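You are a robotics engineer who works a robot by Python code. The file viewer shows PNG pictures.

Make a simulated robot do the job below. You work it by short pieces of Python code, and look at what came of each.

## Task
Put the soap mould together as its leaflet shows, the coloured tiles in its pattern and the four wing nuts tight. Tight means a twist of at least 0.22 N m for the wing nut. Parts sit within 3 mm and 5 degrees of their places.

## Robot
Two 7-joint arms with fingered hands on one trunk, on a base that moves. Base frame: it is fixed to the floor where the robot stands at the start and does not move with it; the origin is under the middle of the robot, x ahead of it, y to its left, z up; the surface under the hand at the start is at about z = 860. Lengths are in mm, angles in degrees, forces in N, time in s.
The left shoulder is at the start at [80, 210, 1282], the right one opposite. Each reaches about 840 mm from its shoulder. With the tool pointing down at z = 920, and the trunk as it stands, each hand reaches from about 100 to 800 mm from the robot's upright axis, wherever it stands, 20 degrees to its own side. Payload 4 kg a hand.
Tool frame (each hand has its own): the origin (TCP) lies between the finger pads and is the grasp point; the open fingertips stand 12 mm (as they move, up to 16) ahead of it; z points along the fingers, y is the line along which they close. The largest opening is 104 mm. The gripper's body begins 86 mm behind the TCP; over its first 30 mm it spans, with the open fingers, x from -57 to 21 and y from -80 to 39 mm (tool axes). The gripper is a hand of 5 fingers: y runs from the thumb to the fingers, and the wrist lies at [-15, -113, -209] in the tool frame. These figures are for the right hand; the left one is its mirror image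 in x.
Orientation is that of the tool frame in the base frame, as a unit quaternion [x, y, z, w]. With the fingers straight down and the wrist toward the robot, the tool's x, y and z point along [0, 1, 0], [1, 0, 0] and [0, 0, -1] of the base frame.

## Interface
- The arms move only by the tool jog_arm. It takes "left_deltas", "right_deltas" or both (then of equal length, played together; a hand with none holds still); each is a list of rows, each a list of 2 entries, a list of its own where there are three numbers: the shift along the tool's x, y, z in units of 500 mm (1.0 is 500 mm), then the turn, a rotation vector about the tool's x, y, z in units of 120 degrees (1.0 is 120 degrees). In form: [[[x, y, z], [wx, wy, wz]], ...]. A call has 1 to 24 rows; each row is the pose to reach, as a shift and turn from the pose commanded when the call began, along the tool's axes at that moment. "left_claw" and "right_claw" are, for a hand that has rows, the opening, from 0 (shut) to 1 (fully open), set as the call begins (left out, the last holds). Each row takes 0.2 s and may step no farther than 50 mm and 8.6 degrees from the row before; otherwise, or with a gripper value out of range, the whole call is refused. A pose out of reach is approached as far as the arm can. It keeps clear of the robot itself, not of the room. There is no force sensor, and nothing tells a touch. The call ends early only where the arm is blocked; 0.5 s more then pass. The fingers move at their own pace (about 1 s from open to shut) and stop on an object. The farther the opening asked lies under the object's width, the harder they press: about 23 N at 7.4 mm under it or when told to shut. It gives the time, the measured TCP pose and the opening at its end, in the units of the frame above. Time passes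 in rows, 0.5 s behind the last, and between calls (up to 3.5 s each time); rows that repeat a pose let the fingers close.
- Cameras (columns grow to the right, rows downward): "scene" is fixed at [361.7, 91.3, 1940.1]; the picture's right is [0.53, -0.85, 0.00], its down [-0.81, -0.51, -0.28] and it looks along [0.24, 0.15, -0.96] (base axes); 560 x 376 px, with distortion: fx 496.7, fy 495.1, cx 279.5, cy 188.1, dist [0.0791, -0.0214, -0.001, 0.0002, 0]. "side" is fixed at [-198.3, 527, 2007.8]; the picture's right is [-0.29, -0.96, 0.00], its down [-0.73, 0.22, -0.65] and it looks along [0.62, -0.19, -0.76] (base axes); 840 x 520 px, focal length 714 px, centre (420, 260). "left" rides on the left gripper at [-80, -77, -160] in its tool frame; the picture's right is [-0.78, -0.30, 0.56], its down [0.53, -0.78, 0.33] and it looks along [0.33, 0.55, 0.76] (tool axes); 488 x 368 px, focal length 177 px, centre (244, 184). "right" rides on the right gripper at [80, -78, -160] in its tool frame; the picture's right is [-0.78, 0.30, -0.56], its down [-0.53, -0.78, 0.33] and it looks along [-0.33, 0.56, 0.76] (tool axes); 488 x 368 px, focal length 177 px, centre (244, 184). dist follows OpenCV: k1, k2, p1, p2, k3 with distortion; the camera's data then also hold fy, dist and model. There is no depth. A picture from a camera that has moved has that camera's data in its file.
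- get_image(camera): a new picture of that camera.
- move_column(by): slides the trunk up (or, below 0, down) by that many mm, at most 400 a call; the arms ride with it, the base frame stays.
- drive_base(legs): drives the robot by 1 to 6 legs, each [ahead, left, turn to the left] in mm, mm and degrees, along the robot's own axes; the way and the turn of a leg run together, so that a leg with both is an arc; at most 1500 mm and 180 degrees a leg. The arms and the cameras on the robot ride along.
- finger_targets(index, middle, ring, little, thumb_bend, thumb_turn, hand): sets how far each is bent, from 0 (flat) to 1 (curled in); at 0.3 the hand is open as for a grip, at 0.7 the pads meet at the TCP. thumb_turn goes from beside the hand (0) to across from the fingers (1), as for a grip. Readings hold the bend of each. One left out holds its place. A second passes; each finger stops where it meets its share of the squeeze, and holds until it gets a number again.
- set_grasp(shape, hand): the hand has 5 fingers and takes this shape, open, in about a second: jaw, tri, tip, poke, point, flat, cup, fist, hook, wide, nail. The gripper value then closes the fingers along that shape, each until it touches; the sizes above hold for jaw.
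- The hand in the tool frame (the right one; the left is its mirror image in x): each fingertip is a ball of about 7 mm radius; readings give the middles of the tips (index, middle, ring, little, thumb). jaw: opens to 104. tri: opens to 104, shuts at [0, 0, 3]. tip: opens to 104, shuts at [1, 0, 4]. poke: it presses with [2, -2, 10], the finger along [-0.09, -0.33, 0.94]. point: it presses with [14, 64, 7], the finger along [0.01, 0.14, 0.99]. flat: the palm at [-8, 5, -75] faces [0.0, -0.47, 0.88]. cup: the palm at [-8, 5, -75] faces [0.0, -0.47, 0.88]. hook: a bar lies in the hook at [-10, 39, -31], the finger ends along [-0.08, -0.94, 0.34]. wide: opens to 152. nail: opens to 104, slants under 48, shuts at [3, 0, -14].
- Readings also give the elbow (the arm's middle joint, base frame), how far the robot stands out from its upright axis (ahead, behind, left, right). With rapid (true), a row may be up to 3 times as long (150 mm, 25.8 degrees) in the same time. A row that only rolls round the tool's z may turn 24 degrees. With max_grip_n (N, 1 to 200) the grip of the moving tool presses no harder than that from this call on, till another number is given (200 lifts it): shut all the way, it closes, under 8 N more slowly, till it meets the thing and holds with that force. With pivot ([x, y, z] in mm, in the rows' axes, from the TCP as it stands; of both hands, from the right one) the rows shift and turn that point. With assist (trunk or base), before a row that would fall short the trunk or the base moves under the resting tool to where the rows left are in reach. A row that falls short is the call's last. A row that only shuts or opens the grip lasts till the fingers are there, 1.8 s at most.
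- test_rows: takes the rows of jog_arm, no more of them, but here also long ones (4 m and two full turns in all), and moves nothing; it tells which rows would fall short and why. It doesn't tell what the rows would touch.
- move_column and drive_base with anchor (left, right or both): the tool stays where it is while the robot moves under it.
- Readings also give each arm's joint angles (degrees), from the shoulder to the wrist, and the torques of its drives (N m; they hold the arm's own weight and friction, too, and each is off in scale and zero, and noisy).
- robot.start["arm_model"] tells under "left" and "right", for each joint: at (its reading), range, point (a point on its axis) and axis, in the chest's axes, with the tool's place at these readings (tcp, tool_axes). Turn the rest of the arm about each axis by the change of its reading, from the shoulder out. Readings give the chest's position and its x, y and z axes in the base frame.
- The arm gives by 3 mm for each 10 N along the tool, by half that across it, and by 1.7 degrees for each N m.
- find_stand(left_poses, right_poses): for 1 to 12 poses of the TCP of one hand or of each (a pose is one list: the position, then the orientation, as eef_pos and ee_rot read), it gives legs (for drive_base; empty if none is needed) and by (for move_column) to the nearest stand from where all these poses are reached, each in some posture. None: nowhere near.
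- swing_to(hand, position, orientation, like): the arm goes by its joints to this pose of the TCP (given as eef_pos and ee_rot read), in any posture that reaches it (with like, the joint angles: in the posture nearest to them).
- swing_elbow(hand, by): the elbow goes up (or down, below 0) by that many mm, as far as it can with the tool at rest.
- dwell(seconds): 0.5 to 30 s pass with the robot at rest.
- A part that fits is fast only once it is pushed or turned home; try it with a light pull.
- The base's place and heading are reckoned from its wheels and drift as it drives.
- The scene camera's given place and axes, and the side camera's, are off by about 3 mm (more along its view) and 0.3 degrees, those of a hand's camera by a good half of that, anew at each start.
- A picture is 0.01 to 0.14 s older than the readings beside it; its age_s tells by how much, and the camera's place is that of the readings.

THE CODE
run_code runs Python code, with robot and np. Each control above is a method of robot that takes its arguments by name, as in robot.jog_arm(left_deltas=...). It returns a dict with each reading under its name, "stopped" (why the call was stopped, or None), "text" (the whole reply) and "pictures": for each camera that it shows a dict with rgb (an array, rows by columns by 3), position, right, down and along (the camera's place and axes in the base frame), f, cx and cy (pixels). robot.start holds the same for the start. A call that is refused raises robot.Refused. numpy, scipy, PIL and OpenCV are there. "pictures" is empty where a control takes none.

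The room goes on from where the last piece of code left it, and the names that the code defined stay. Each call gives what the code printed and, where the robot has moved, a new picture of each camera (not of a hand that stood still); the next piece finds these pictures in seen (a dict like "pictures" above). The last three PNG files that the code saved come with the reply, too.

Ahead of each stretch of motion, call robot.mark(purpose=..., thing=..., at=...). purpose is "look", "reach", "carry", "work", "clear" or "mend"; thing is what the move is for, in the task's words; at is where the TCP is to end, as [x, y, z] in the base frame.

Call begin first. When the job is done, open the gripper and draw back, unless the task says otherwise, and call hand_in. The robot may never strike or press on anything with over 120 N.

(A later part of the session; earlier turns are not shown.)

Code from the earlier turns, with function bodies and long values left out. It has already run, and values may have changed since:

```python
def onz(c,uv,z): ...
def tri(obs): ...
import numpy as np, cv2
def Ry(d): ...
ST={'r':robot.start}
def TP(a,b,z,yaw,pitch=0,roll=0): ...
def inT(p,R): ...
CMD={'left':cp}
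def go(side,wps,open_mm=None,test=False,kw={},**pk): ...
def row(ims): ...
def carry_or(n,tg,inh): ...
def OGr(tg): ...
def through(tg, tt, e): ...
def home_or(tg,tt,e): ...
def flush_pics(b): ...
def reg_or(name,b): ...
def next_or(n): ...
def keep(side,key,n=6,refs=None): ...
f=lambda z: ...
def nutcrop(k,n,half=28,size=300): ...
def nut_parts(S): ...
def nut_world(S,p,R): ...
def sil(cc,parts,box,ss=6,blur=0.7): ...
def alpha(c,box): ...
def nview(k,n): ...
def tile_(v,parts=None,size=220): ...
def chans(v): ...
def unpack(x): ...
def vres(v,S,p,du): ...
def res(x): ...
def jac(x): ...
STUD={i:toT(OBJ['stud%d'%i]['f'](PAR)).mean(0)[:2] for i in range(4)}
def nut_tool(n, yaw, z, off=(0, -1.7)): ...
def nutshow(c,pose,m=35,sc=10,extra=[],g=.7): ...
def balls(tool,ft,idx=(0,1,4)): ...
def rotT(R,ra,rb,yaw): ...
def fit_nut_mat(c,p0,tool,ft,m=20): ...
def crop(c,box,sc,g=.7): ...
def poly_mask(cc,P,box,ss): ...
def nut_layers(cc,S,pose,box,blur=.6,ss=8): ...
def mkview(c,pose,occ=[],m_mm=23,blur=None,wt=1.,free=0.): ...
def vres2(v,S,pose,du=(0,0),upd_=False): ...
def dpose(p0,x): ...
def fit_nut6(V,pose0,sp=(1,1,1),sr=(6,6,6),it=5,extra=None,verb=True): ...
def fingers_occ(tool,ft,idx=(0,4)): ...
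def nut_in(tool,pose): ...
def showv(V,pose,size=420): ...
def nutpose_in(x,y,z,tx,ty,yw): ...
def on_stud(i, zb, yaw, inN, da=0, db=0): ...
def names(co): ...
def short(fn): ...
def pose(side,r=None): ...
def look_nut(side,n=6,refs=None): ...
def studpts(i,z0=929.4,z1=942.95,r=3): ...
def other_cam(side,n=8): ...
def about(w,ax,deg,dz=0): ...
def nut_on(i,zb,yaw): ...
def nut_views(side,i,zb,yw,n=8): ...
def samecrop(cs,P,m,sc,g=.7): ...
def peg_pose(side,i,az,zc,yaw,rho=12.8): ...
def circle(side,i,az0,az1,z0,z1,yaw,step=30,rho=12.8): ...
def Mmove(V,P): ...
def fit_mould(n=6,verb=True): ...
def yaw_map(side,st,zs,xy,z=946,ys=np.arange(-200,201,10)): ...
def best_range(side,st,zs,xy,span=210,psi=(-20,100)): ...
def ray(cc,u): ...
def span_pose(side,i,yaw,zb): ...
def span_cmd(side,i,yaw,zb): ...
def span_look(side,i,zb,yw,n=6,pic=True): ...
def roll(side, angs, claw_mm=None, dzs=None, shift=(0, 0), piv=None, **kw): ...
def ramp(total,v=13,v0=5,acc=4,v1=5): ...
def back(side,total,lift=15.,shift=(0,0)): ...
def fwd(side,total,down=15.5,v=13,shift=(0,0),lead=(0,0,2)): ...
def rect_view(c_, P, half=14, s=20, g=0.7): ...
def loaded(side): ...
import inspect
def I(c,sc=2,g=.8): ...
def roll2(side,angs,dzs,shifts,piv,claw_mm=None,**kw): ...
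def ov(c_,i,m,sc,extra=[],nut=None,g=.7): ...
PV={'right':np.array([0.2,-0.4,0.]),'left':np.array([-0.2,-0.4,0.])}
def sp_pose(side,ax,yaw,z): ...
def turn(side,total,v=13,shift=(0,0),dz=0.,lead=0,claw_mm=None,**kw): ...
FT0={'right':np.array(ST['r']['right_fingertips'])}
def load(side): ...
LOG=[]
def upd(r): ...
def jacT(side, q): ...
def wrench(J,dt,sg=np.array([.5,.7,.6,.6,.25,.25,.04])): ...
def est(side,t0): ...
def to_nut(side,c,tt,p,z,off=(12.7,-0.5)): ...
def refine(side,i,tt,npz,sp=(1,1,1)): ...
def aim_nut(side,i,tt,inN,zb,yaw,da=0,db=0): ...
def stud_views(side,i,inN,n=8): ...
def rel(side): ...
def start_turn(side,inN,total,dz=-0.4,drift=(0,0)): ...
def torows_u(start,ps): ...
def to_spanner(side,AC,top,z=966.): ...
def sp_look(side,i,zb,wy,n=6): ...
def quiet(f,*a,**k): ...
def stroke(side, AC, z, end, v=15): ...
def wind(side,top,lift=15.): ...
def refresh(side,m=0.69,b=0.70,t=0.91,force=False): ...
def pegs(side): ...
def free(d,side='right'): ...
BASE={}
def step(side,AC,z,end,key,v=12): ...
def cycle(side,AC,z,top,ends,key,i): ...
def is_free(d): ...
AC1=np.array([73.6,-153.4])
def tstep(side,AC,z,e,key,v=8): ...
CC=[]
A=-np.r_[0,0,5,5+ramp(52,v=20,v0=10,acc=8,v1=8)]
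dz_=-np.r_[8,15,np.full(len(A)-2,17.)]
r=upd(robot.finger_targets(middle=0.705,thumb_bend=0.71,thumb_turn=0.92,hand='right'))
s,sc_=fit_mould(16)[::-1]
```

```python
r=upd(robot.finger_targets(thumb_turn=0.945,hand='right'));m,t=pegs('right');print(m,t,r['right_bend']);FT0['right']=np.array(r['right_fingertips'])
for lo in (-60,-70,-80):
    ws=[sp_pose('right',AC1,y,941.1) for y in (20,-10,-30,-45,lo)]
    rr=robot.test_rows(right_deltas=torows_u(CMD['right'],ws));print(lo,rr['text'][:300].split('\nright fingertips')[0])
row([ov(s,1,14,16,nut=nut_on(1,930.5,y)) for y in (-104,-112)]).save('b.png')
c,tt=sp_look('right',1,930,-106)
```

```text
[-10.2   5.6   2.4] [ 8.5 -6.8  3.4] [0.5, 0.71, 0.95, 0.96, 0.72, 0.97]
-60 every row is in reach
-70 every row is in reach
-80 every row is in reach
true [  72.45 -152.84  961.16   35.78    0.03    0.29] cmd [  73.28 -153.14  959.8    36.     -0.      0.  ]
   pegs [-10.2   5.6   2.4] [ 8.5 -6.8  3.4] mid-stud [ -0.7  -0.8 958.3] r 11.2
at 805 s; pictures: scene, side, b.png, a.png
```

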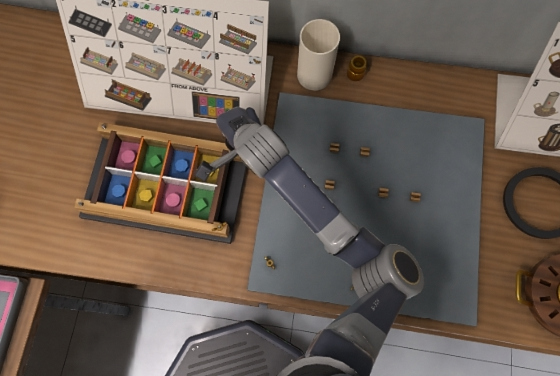

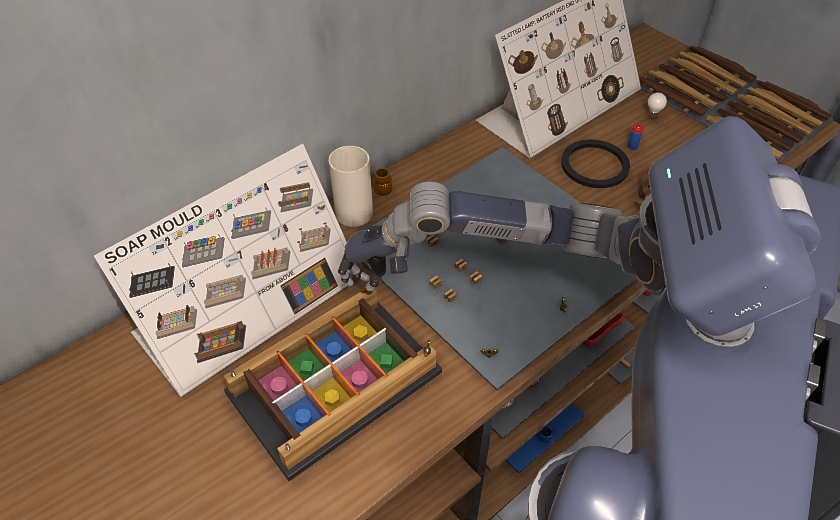

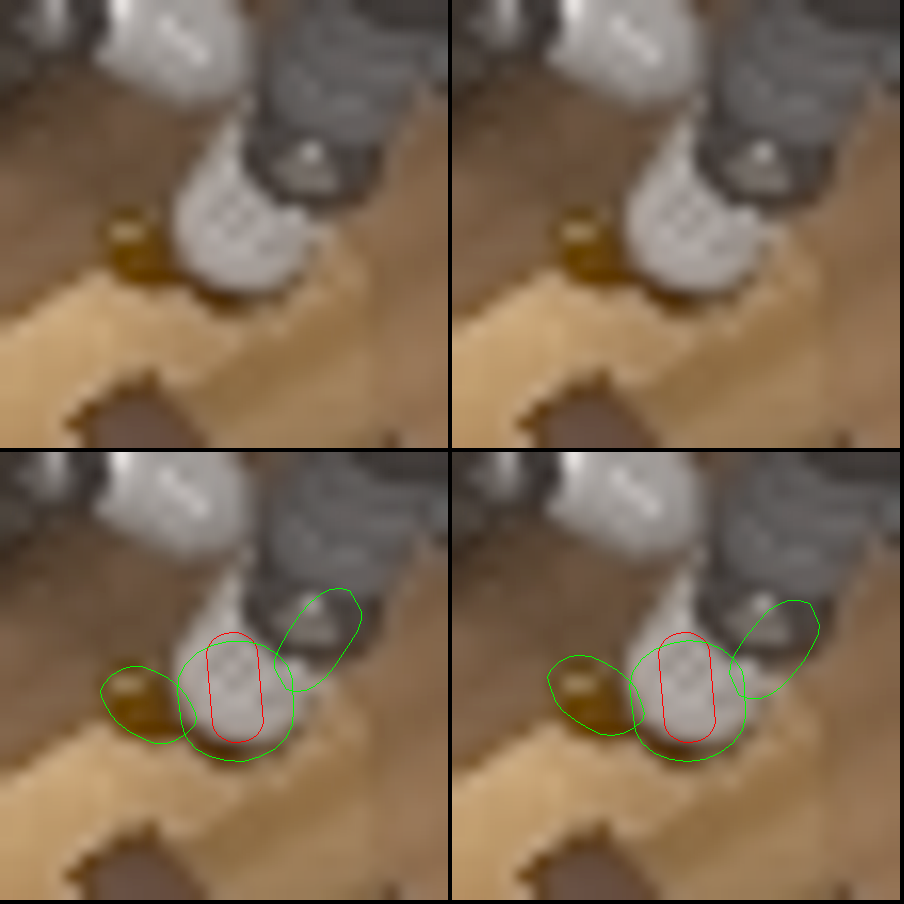

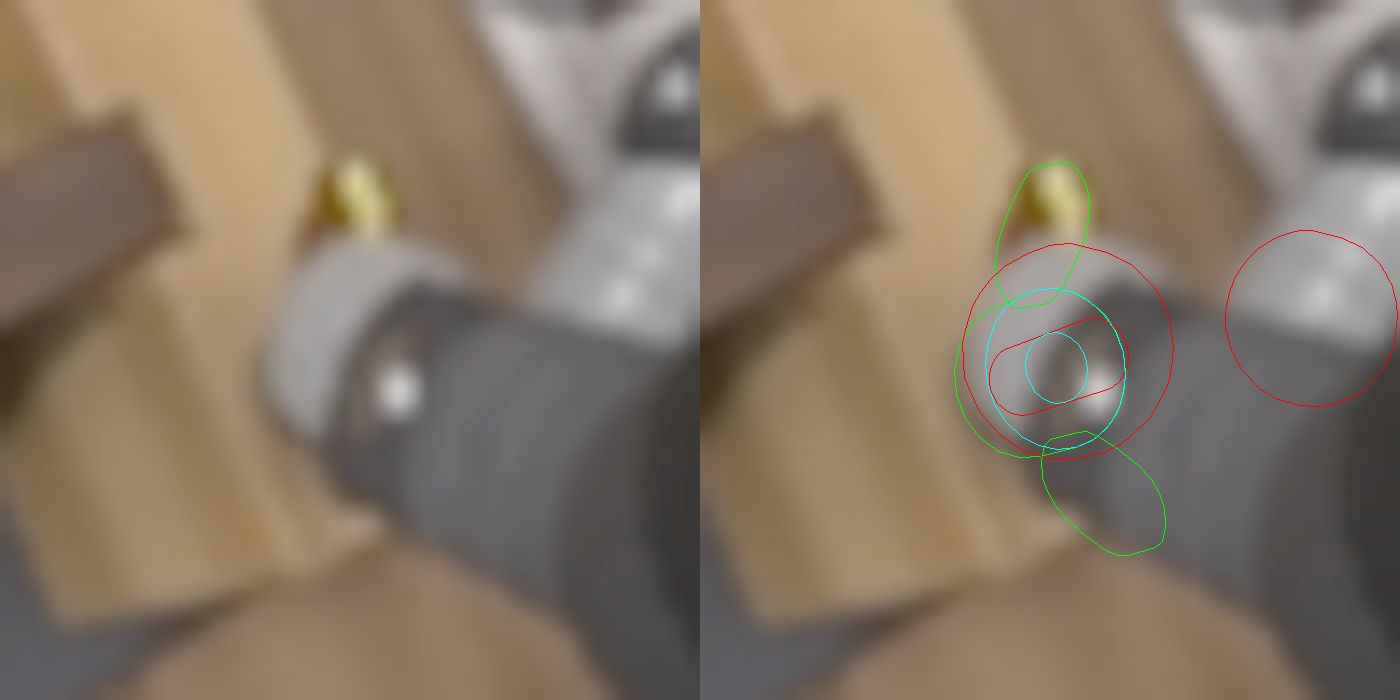

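```python
PV['right']=np.array([-0.8,-0.5,0.]);AC1=np.array([74.2,-153.0])
robot.mark(purpose="work",thing="wing nut on the far right stud",at=[float(x) for x in sp_pose('right',AC1,-50,941.6)[0]])
CC=[]
for e in (-24,-34,-44):
    d=tstep('right',AC1,941.6,e,1,v=10);CC.append(look_nut('right')[0]);print(ST['r']['right_bend'])
    if d['w'][3]>0.36 or d['r']>14.6 or d['t'][0]>12 or max(map(abs,d['off']))>2.8: break
c,tt=sp_look('right',1,930,-108)
row([nutshow(k,nut_on(1,930,-105),m=20,sc=8,extra=[studpts(1)],g=.6) for k in CC]).save('b.png')
```

```text
yaw -24.0 {'give': 6.4, 'lag': 0.18, 'off': [0.1, 1.0, 0.8], 'tilt': [0.02, 0.26]} d finger [-0.3  2.6  2.3] d thumb [ 0.4 -3.8 -0.3] tau [-0.25, 9.49, 1.34, 3.29, -0.86, 0.42, -0.03]
      pegs [-10.5   8.2   4.7] [  8.9 -10.6   3.1] ysep 18.8 r 13.5 wrench [ 1.8   1.06  1.81 -0.02]
true [  73.96 -151.24  942.65  -23.93    0.01    0.11] cmd [  74.98 -152.47  941.6   -24.     -0.      0.  ]
[0.5, 0.69, 0.95, 0.96, 0.68, 0.97]
   yaw -34.0 {'give': 9.7, 'lag': 0.27, 'off': [0.3, 1.3, 1.1], 'tilt': [0.25, -0.05]} d finger [-1.   4.2  1.6] d thumb [-0.3 -5.5  0.1] tau [-0.32, 9.27, 1.05, 3.65, -0.61, -0.08, -0.03]
      pegs [-11.2   9.8   4. ] [  8.2 -12.3   3.5] ysep 22.1 r 14.7 wrench [ 0.1  -0.8   1.19  0.06]
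true [  74.21 -151.08  942.83  -33.83   -0.08    0.08] cmd [  75.06 -152.62  941.6   -34.     -0.      0.  ]
[0.5, 0.67, 0.95, 0.96, 0.67, 0.97]
true [  74.21 -151.08  942.81  -33.83   -0.08    0.08] cmd [  75.06 -152.62  941.6   -34.     -0.      0.  ]
   pegs [-11.2   9.8   4. ] [  8.2 -12.3   3.5] mid-stud [ -0.8   1.4 939.1] r 14.7
at 808 s; pictures: scene, right, side, a.png, b.png
```

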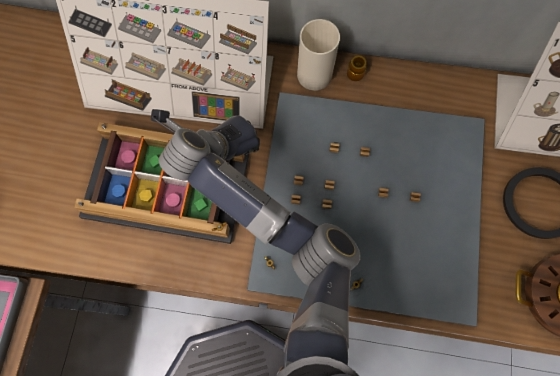

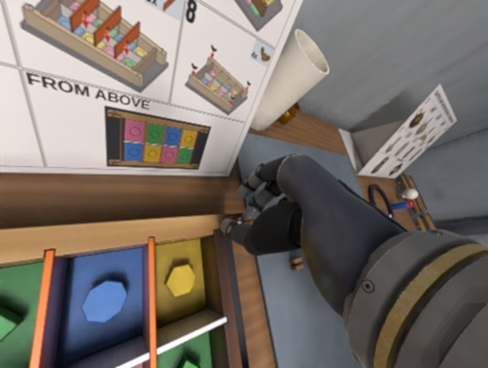

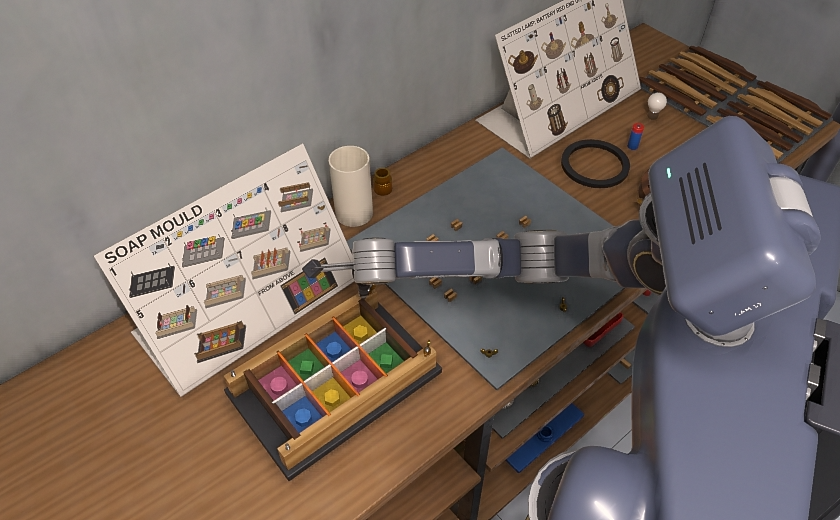

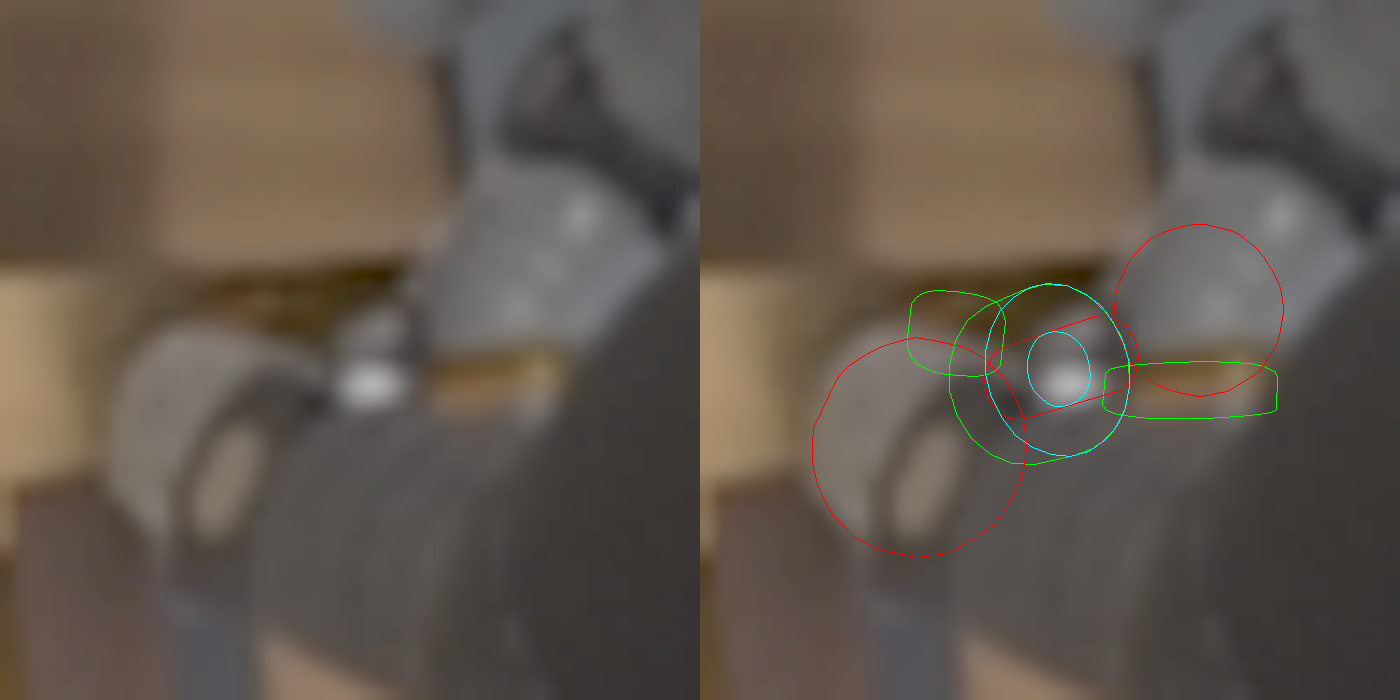

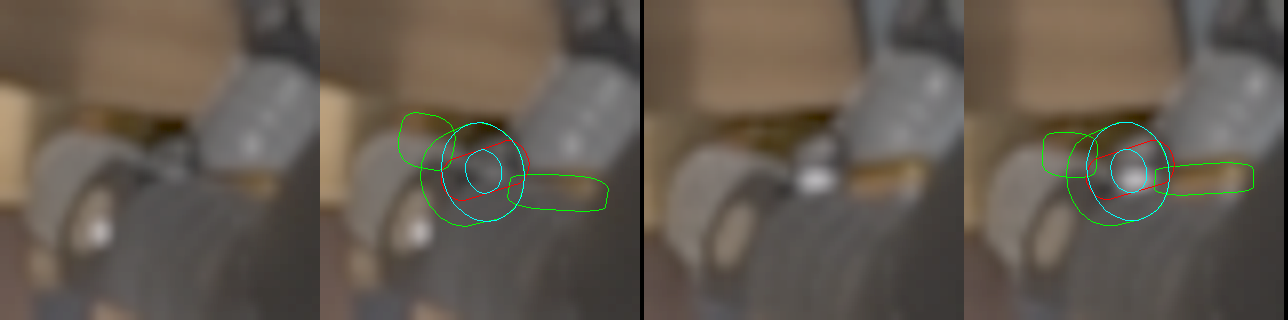

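```python
def tread(side,key):
    r=ST['r'];e=inT(*CMD[side])[3];d=load(side);m,t=pegs(side);tau=np.array(r[side+'_joint torques'])
    Y=np.array([b[0] for b in BASE[key]],float);Tq=np.array([b[1] for b in BASE[key]]);w_=np.exp(-0.5*((Y-e)/30)**2)+1e-6
    A_=np.c_[np.ones(len(Y)),(Y-e)/50];co=np.linalg.solve(A_.T@(A_*w_[:,None])+np.diag([0,.05]),A_.T@(Tq*w_[:,None]))
    x=wrench(jacT(side,r[side+'_joint angles']),tau-co[0])[0];rr_=np.linalg.norm((m-t)[:2])/2
    print('      pegs',m,t,'ysep',round(m[1]-t[1],1),'r',round(rr_,1),'wrench',x,'bend',r[side+'_bend']);d.update(w=x,r=rr_,m=m,t=t);return d
def twist(side,deg,F=None,n=2):
    kw={} if F is None else dict(max_grip_n=F);A=np.linspace(0,deg,n+1)[1:]
    return quiet(roll2,side,A,np.zeros(n),np.zeros((n,2)),PV[side],**kw)
CC=[c]
twist('right',2,F=13,n=3);d=tread('right',1);CC.append(look_nut('right')[0])
c,tt=sp_look('right',1,930,-108)
row([nutshow(k,nut_on(1,930,-105),m=20,sc=8,extra=[studpts(1)],g=.6) for k in CC]).save('b.png')
```

```text
yaw -36.0 {'give': 10.3, 'lag': 0.32, 'off': [0.4, 1.4, 1.3], 'tilt': [0.06, -0.22]} d finger [-0.6  5.3  1.6] d thumb [ 0.5 -5.  -0.6] tau [-0.54, 10.4, 1.55, 3.21, -0.87, 0.32, 0.12]
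      pegs [-10.8  10.9   4. ] [  9.  -11.8   2.8] ysep 22.7 r 15.1 wrench [2.25 0.42 1.2  0.13] bend [0.5, 0.67, 0.95, 0.96, 0.67, 0.97]
true [  74.17 -151.1   943.17  -35.73   -0.13   -0.14] cmd [  75.07 -152.65  941.6   -36.     -0.      0.  ]
true [  74.17 -151.11  943.19  -35.75   -0.12   -0.14] cmd [  75.07 -152.65  941.6   -36.     -0.      0.  ]
   pegs [-10.8  10.9   4. ] [  9.  -11.8   2.8] mid-stud [  0.1   1.5 939.8] r 15.1
at 809 s; pictures: scene, side, a.png, b.png
```

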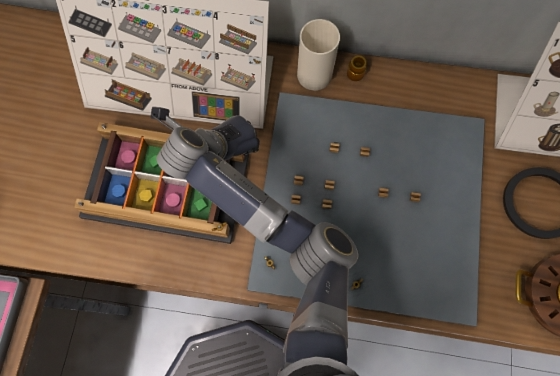

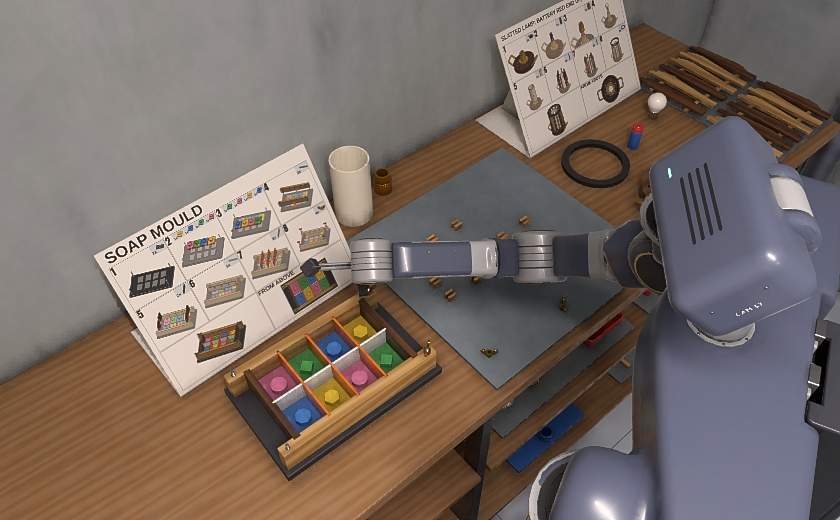

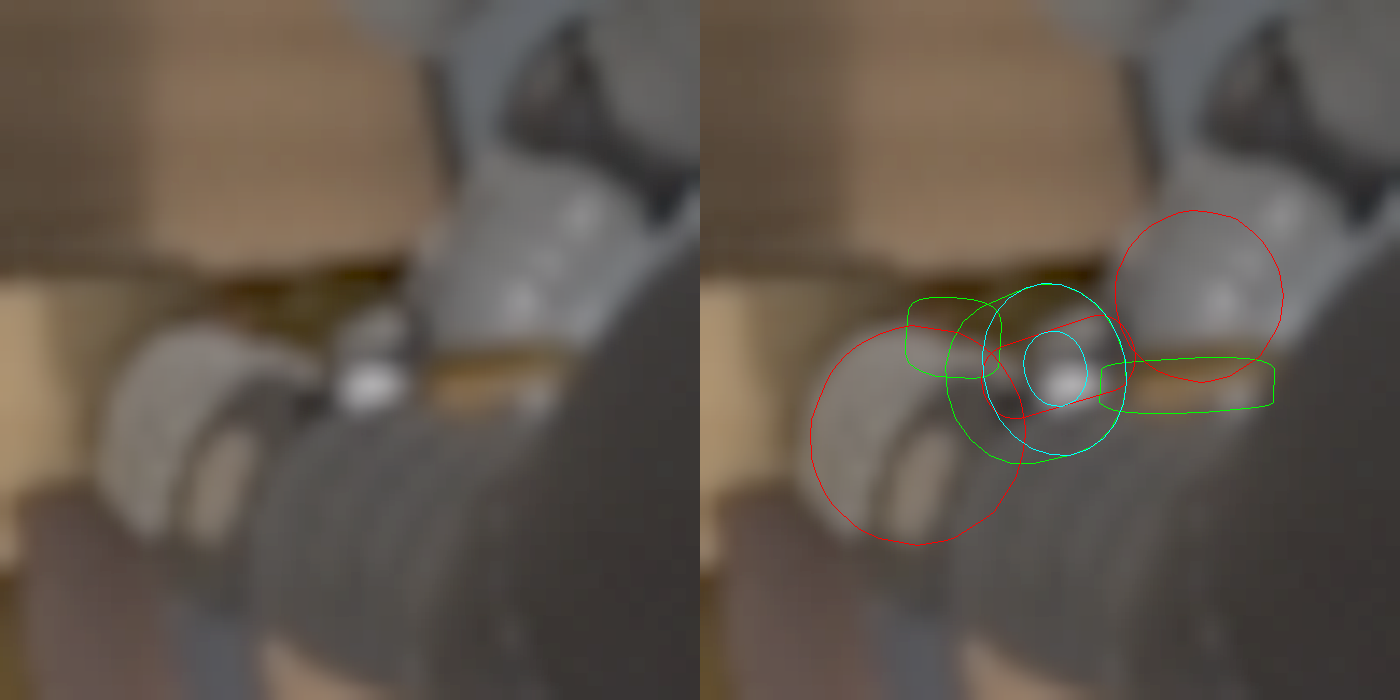

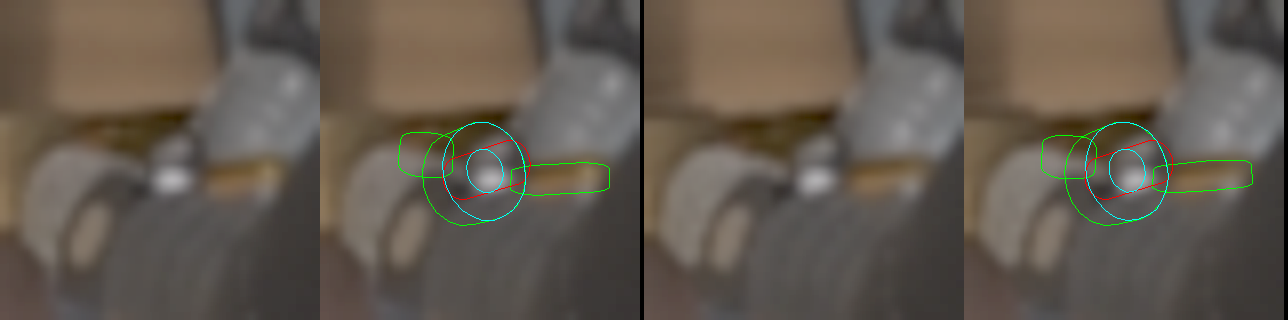

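```python
AC1=np.array([74.1,-154.1])
A=np.array([-3.5,-7.]);quiet(roll2,'right',A,np.zeros(2),np.tile([-0.1,-1.1],(2,1)),PV['right'],max_grip_n=15);d=tread('right',1);t_before=np.array(ST['r']['right_joint torques'])
r=upd(robot.finger_targets(middle=0.73,thumb_bend=0.74,hand='right'));d=tread('right',1)
print('change',wrench(jacT('right',r['right_joint angles']),np.array(r['right_joint torques'])-t_before)[0])
c,tt=sp_look('right',1,930,-108);CC.append(c)
row([nutshow(k,nut_on(1,930,-105),m=20,sc=8,extra=[studpts(1)],g=.6) for k in CC]).save('b.png')
```

```text
yaw -29.0 {'give': 8.4, 'lag': -0.09, 'off': [-0.0, 0.5, 0.7], 'tilt': [-0.11, -0.04]} d finger [-0.2  3.   2. ] d thumb [ 1.2 -5.4 -0.4] tau [0.54, 10.09, 1.68, 2.72, -1.1, 0.09, -0.05]
      pegs [-10.4   8.6   4.4] [  9.7 -12.2   3. ] ysep 20.8 r 14.5 wrench [ 0.54  2.13  1.6  -0.01] bend [0.5, 0.68, 0.95, 0.96, 0.68, 0.96]
   yaw -29.0 {'give': 7.1, 'lag': 0.07, 'off': [-0.4, 0.6, 1.1], 'tilt': [-0.25, 0.03]} d finger [0.3 3.8 1.4] d thumb [ 0.5 -3.3  0.5] tau [1.52, 9.77, 1.59, 2.83, -1.57, 0.11, 0.04]
      pegs [-9.9  9.4  3.8] [  9.  -10.1   3.9] ysep 19.5 r 13.6 wrench [0.55 3.92 2.13 0.08] bend [0.5, 0.69, 0.95, 0.96, 0.7, 0.97]
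change [0.02 1.79 0.53 0.09]
true [  73.61 -152.08  943.05  -29.01   -0.28    0.12] cmd [  74.93 -153.64  941.6   -29.     -0.      0.  ]
   pegs [-9.9  9.4  3.8] [  9.  -10.1   3.9] mid-stud [ -0.1   0.8 939.2] r 13.6
at 812 s; pictures: scene, right, side, a.png, b.png
```

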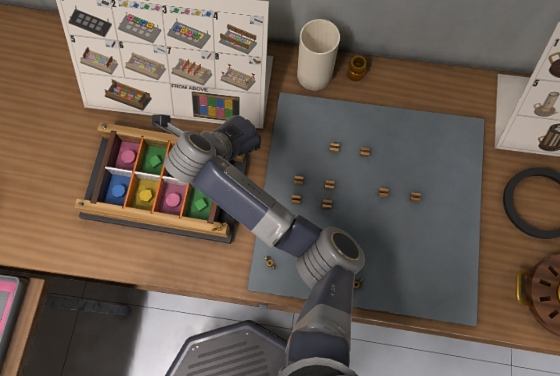

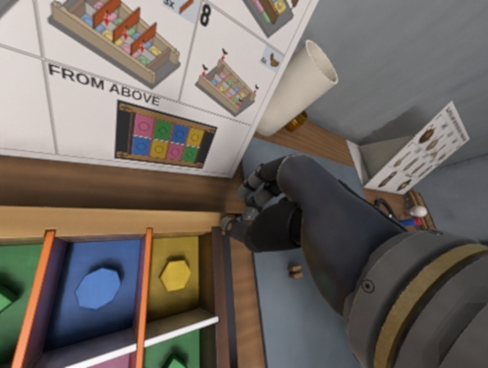

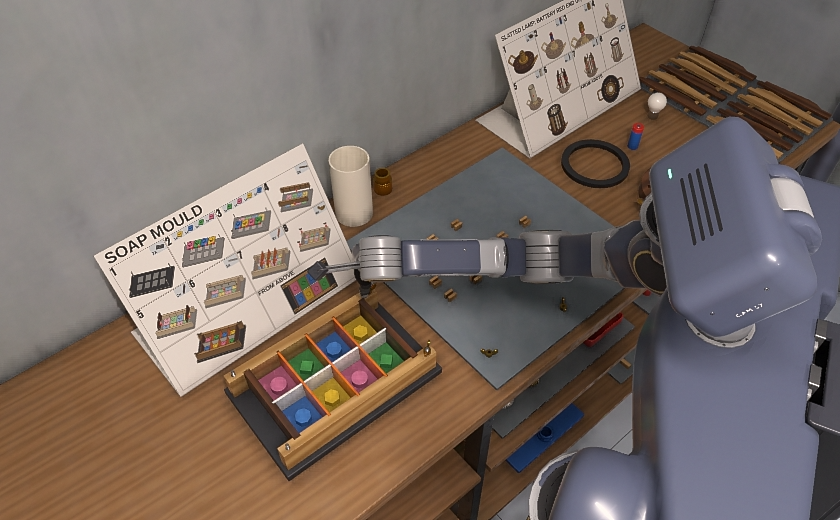

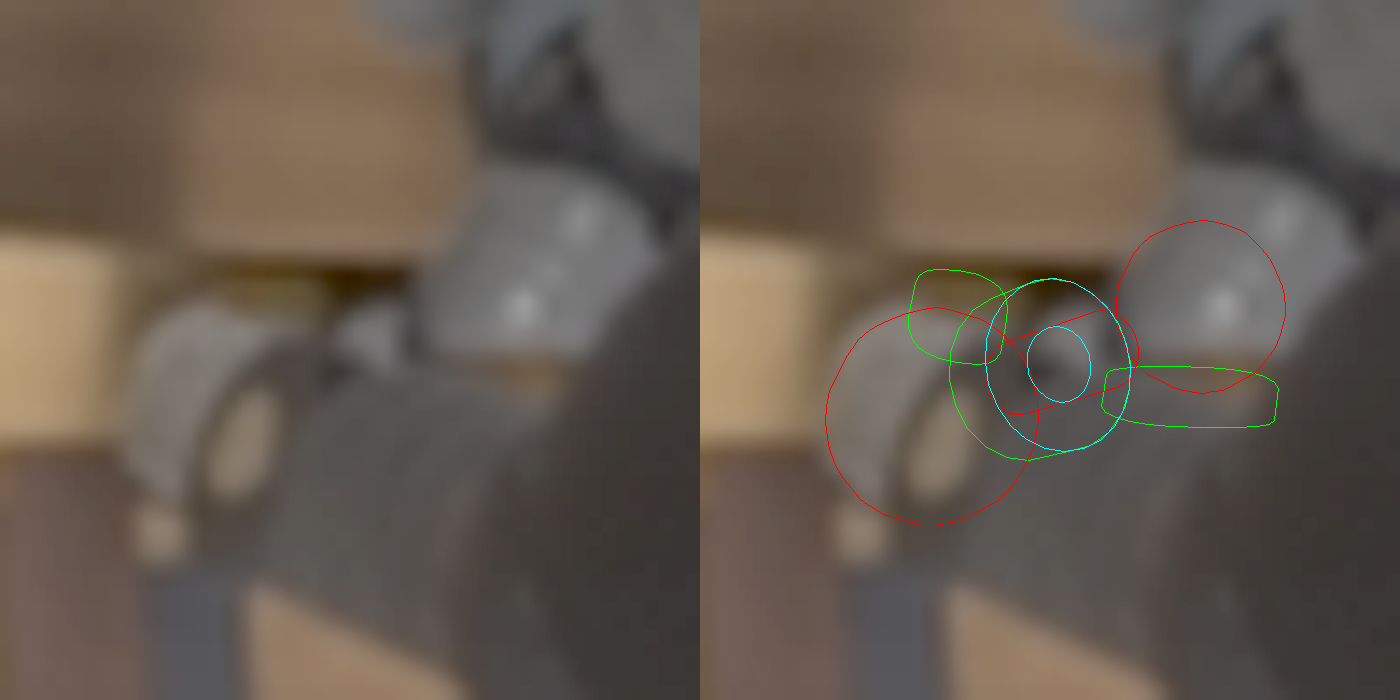

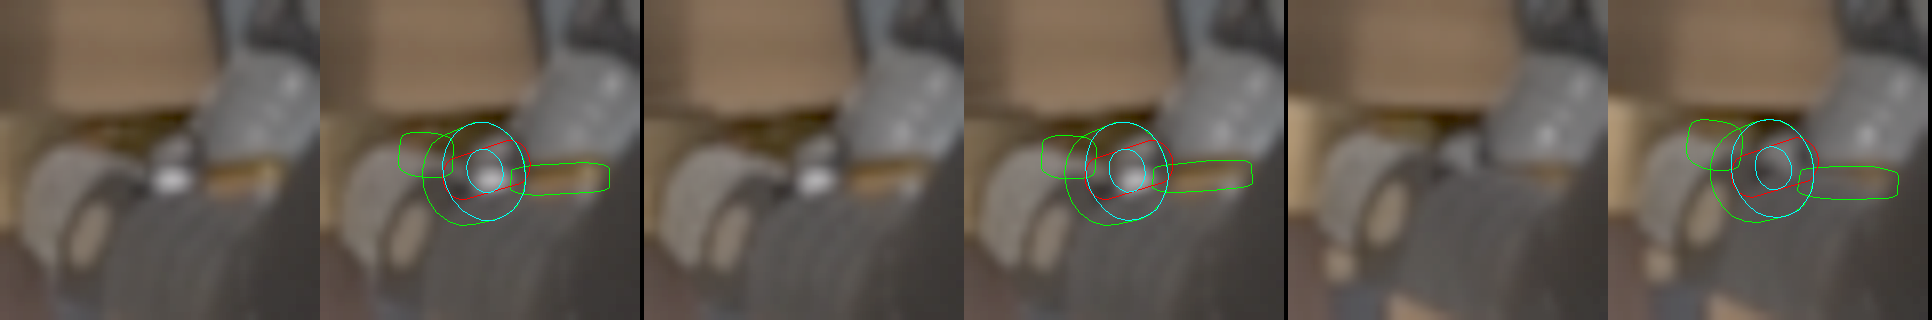

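```python
CC=[c]
for k in range(3):
    twist('right',8,F=200);d=tread('right',1);CC.append(look_nut('right')[0])
    if d['w'][3]>0.38 or d['r']>15.8 or d['t'][0]>12 or max(map(abs,d['off']))>3: break
c,tt=sp_look('right',1,930,-110)
row([nutshow(k,nut_on(1,930,-105),m=20,sc=8,extra=[studpts(1)],g=.6) for k in CC[-3:]]).save('b.png')
```

```text
yaw -37.0 {'give': 9.3, 'lag': 0.59, 'off': [-0.6, 2.3, 1.2], 'tilt': [0.05, 0.25]} d finger [0.7 4.5 1.2] d thumb [ 0.5 -4.8  0.4] tau [1.4, 10.63, 1.53, 2.3, -1.55, -0.12, 0.19]
      pegs [-9.5 10.1  3.6] [  9.  -11.6   3.8] ysep 21.7 r 14.3 wrench [0.8  3.77 1.84 0.24] bend [0.5, 0.68, 0.95, 0.96, 0.69, 0.97]
true [  73.69 -152.13  943.36  -36.53   -0.11    0.41] cmd [  74.98 -153.76  941.6   -37.     -0.      0.  ]
   yaw -45.0 {'give': 11.4, 'lag': 0.88, 'off': [-0.2, 2.6, 1.4], 'tilt': [0.11, 0.02]} d finger [-0.5  5.3  2.6] d thumb [-1.  -6.1  0. ] tau [1.63, 10.38, 1.44, 1.7, -1.49, -0.63, 0.2]
      pegs [-10.7  10.9   5. ] [  7.5 -12.9   3.4] ysep 23.8 r 15.0 wrench [-0.58  3.86  2.18  0.3 ] bend [0.5, 0.66, 0.95, 0.96, 0.69, 0.98]
true [  73.69 -152.12  943.53  -44.28    0.17    0.15] cmd [  75.02 -153.89  941.6   -45.     -0.      0.  ]
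   yaw -53.0 {'give': 12.4, 'lag': 0.84, 'off': [-0.2, 2.4, 1.3], 'tilt': [0.18, 0.37]} d finger [0.2 6.3 2.7] d thumb [-1.  -6.1  0. ] tau [1.16, 9.64, 1.18, 1.8, -1.16, -0.97, 0.14]
      pegs [-10.   11.9   5.1] [  7.5 -12.9   3.4] ysep 24.8 r 15.2 wrench [-1.89  2.84  2.38  0.29] bend [0.5, 0.66, 0.95, 0.96, 0.69, 0.98]
true [  73.56 -152.14  943.2   -52.17    0.11    0.44] cmd [  75.04 -154.02  941.6   -53.     -0.      0.  ]
true [  73.55 -152.14  943.2   -52.17    0.11    0.44] cmd [  75.04 -154.02  941.6   -53.     -0.      0.  ]
   pegs [-10.   11.9   5.1] [  7.5 -12.9   3.4] mid-stud [ -0.9   0.6 938.9] r 15.2
at 814 s; pictures: scene, right, side, a.png, b.png
```

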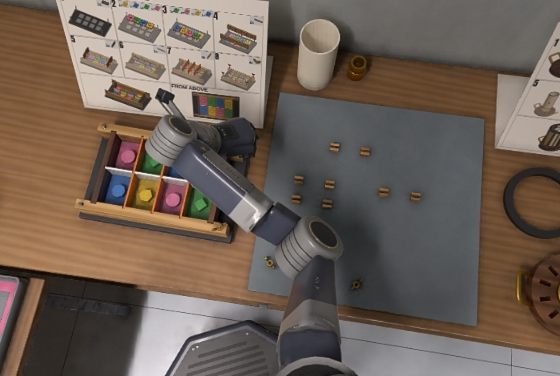

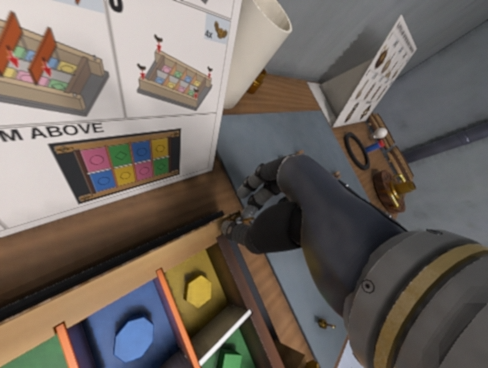

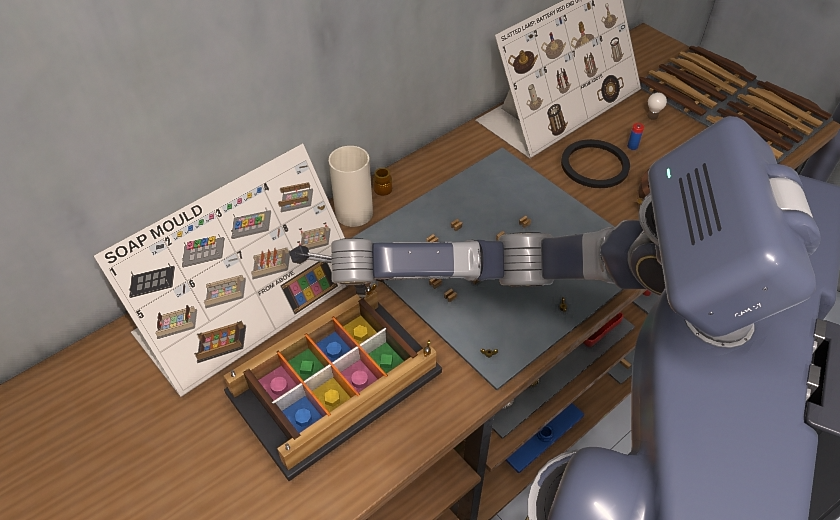

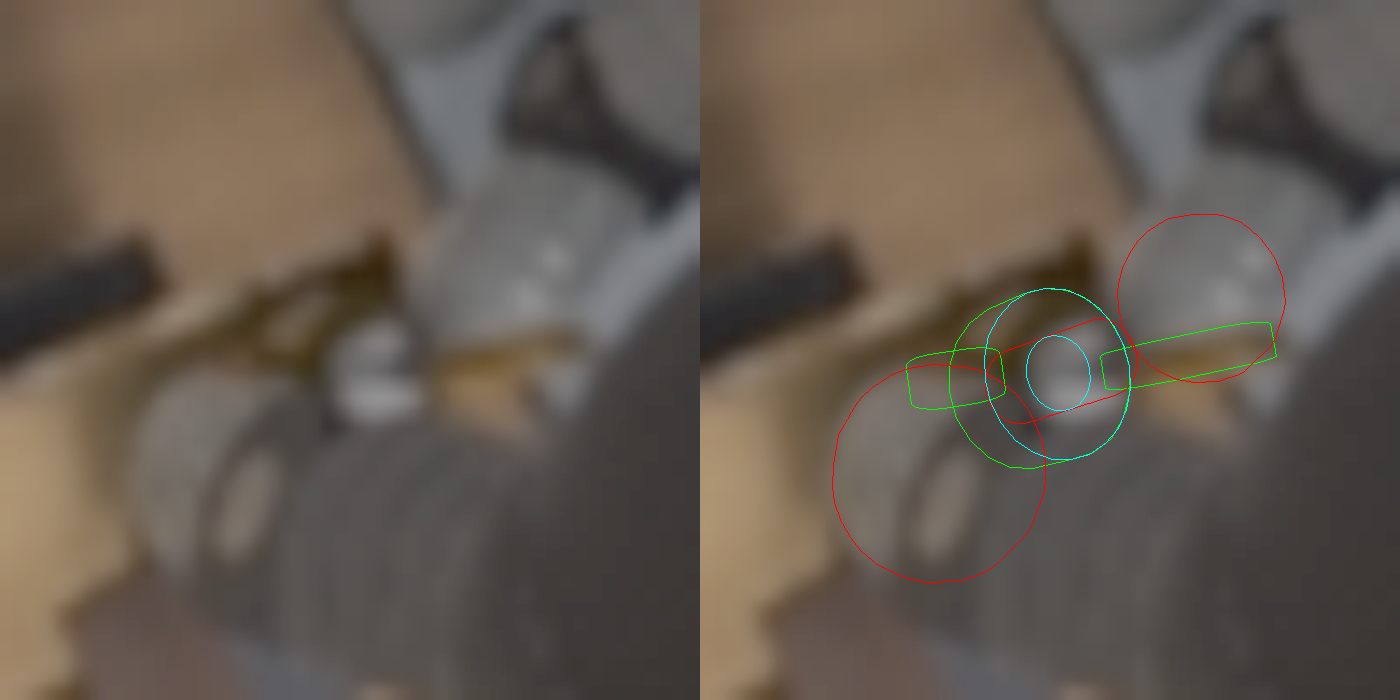

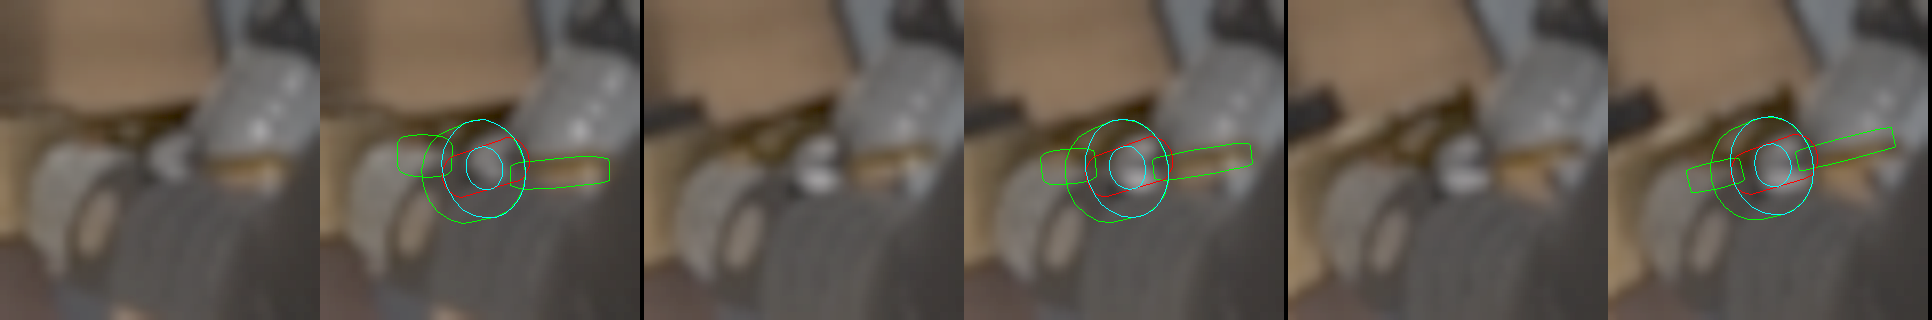

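```python
twist('right',8);d=tread('right',1);t_before=np.array(ST['r']['right_joint torques']);lag_before=d['lag']
c,tt=sp_look('right',1,930,-114)
```

```text
yaw -61.0 {'give': 14.2, 'lag': 0.89, 'off': [0.5, 0.2, 0.8], 'tilt': [0.1, 0.24]} d finger [1.3 6.1 2.8] d thumb [-2.7 -8.1  1.2] tau [1.07, 10.58, 0.88, 2.02, -1.15, -0.55, 0.35]
      pegs [-8.9 11.7  5.2] [  5.8 -14.9   4.6] ysep 26.6 r 15.2 wrench [0.5  2.69 2.45 0.44] bend [0.5, 0.65, 0.95, 0.96, 0.68, 0.97]
true [  73.65 -152.32  942.88  -60.01   -0.04    0.21] cmd [  75.04 -154.15  941.6   -61.     -0.      0.  ]
   pegs [-8.9 11.7  5.2] [  5.8 -14.9   4.6] mid-stud [ -1.6   1.4 938. ] r 15.2
at 815 s; pictures: scene, right, side, a.png
```

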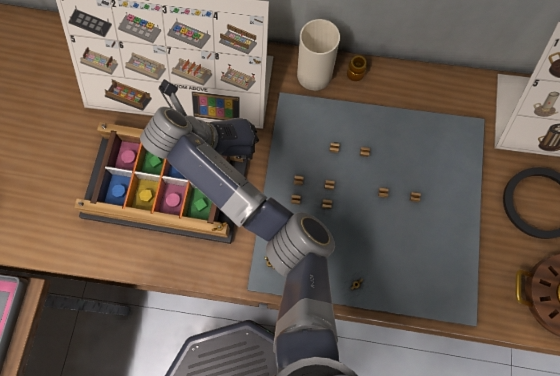

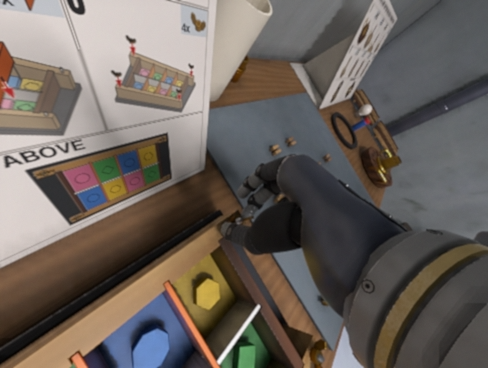

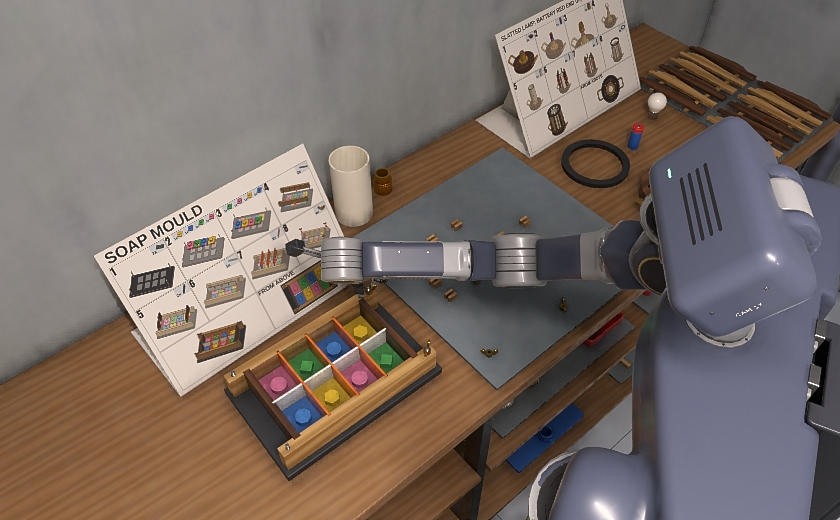

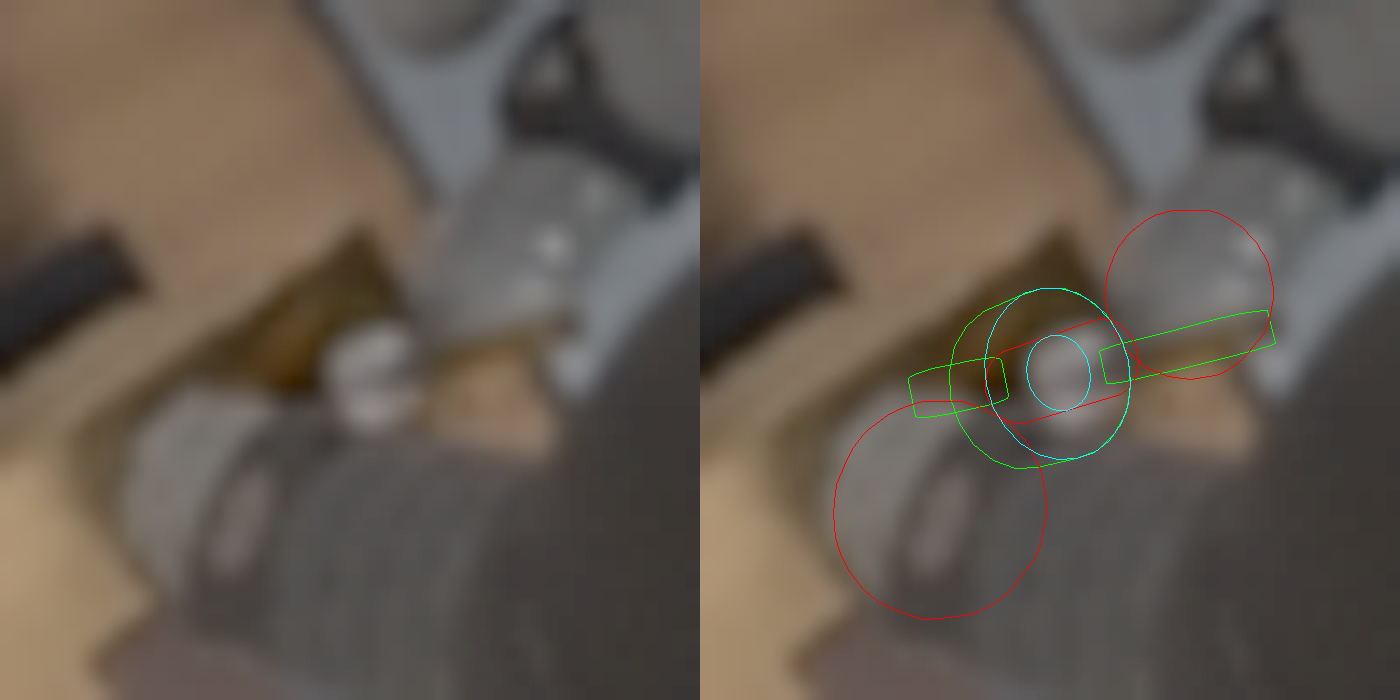

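```python
q=inT(*CMD['right']);w=TP(q[0]-30,q[1]-30,995,-52)
robot.mark(purpose="clear",thing="wing nut on the far right stud",at=[float(x) for x in w[0]])
r=upd(robot.finger_targets(middle=0.6,thumb_bend=0.6,hand='right'));d=tread('right',1)
print('release',wrench(jacT('right',r['right_joint angles']),t_before-np.array(r['right_joint torques']))[0],'lag',(lag_before-d['lag'])/1.7)
go('right',[TP(q[0],q[1],968,q[3]),w],v=20,v0=9,v1=8,rad=15)
s,sc_=fit_mould(16)[::-1];c,tt=look_nut('right');nutshow(c,nut_on(1,929.4,-112),m=20,sc=17,extra=[studpts(1)],g=.6).save('a.png')
l=other_cam('left',8)
row([crop(sc_,(0,240,140,376),5),crop(l,(290,130,488,300),4)]).save('b.png')
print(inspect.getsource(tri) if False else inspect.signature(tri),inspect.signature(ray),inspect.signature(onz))
```

```text
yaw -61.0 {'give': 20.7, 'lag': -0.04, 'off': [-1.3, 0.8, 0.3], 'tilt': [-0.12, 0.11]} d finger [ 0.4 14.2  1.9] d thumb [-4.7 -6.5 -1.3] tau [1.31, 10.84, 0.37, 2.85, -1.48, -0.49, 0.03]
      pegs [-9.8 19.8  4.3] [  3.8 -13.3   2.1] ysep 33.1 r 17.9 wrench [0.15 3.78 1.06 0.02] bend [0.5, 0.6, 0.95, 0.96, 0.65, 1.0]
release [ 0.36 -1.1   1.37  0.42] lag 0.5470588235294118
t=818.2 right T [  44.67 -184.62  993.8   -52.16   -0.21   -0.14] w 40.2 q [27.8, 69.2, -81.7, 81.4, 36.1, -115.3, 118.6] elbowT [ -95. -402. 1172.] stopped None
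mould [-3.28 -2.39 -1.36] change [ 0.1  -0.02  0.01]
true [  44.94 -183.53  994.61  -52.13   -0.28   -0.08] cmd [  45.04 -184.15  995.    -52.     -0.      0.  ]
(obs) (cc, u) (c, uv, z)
at 818 s; pictures: scene, right, side, a.png, b.png
```

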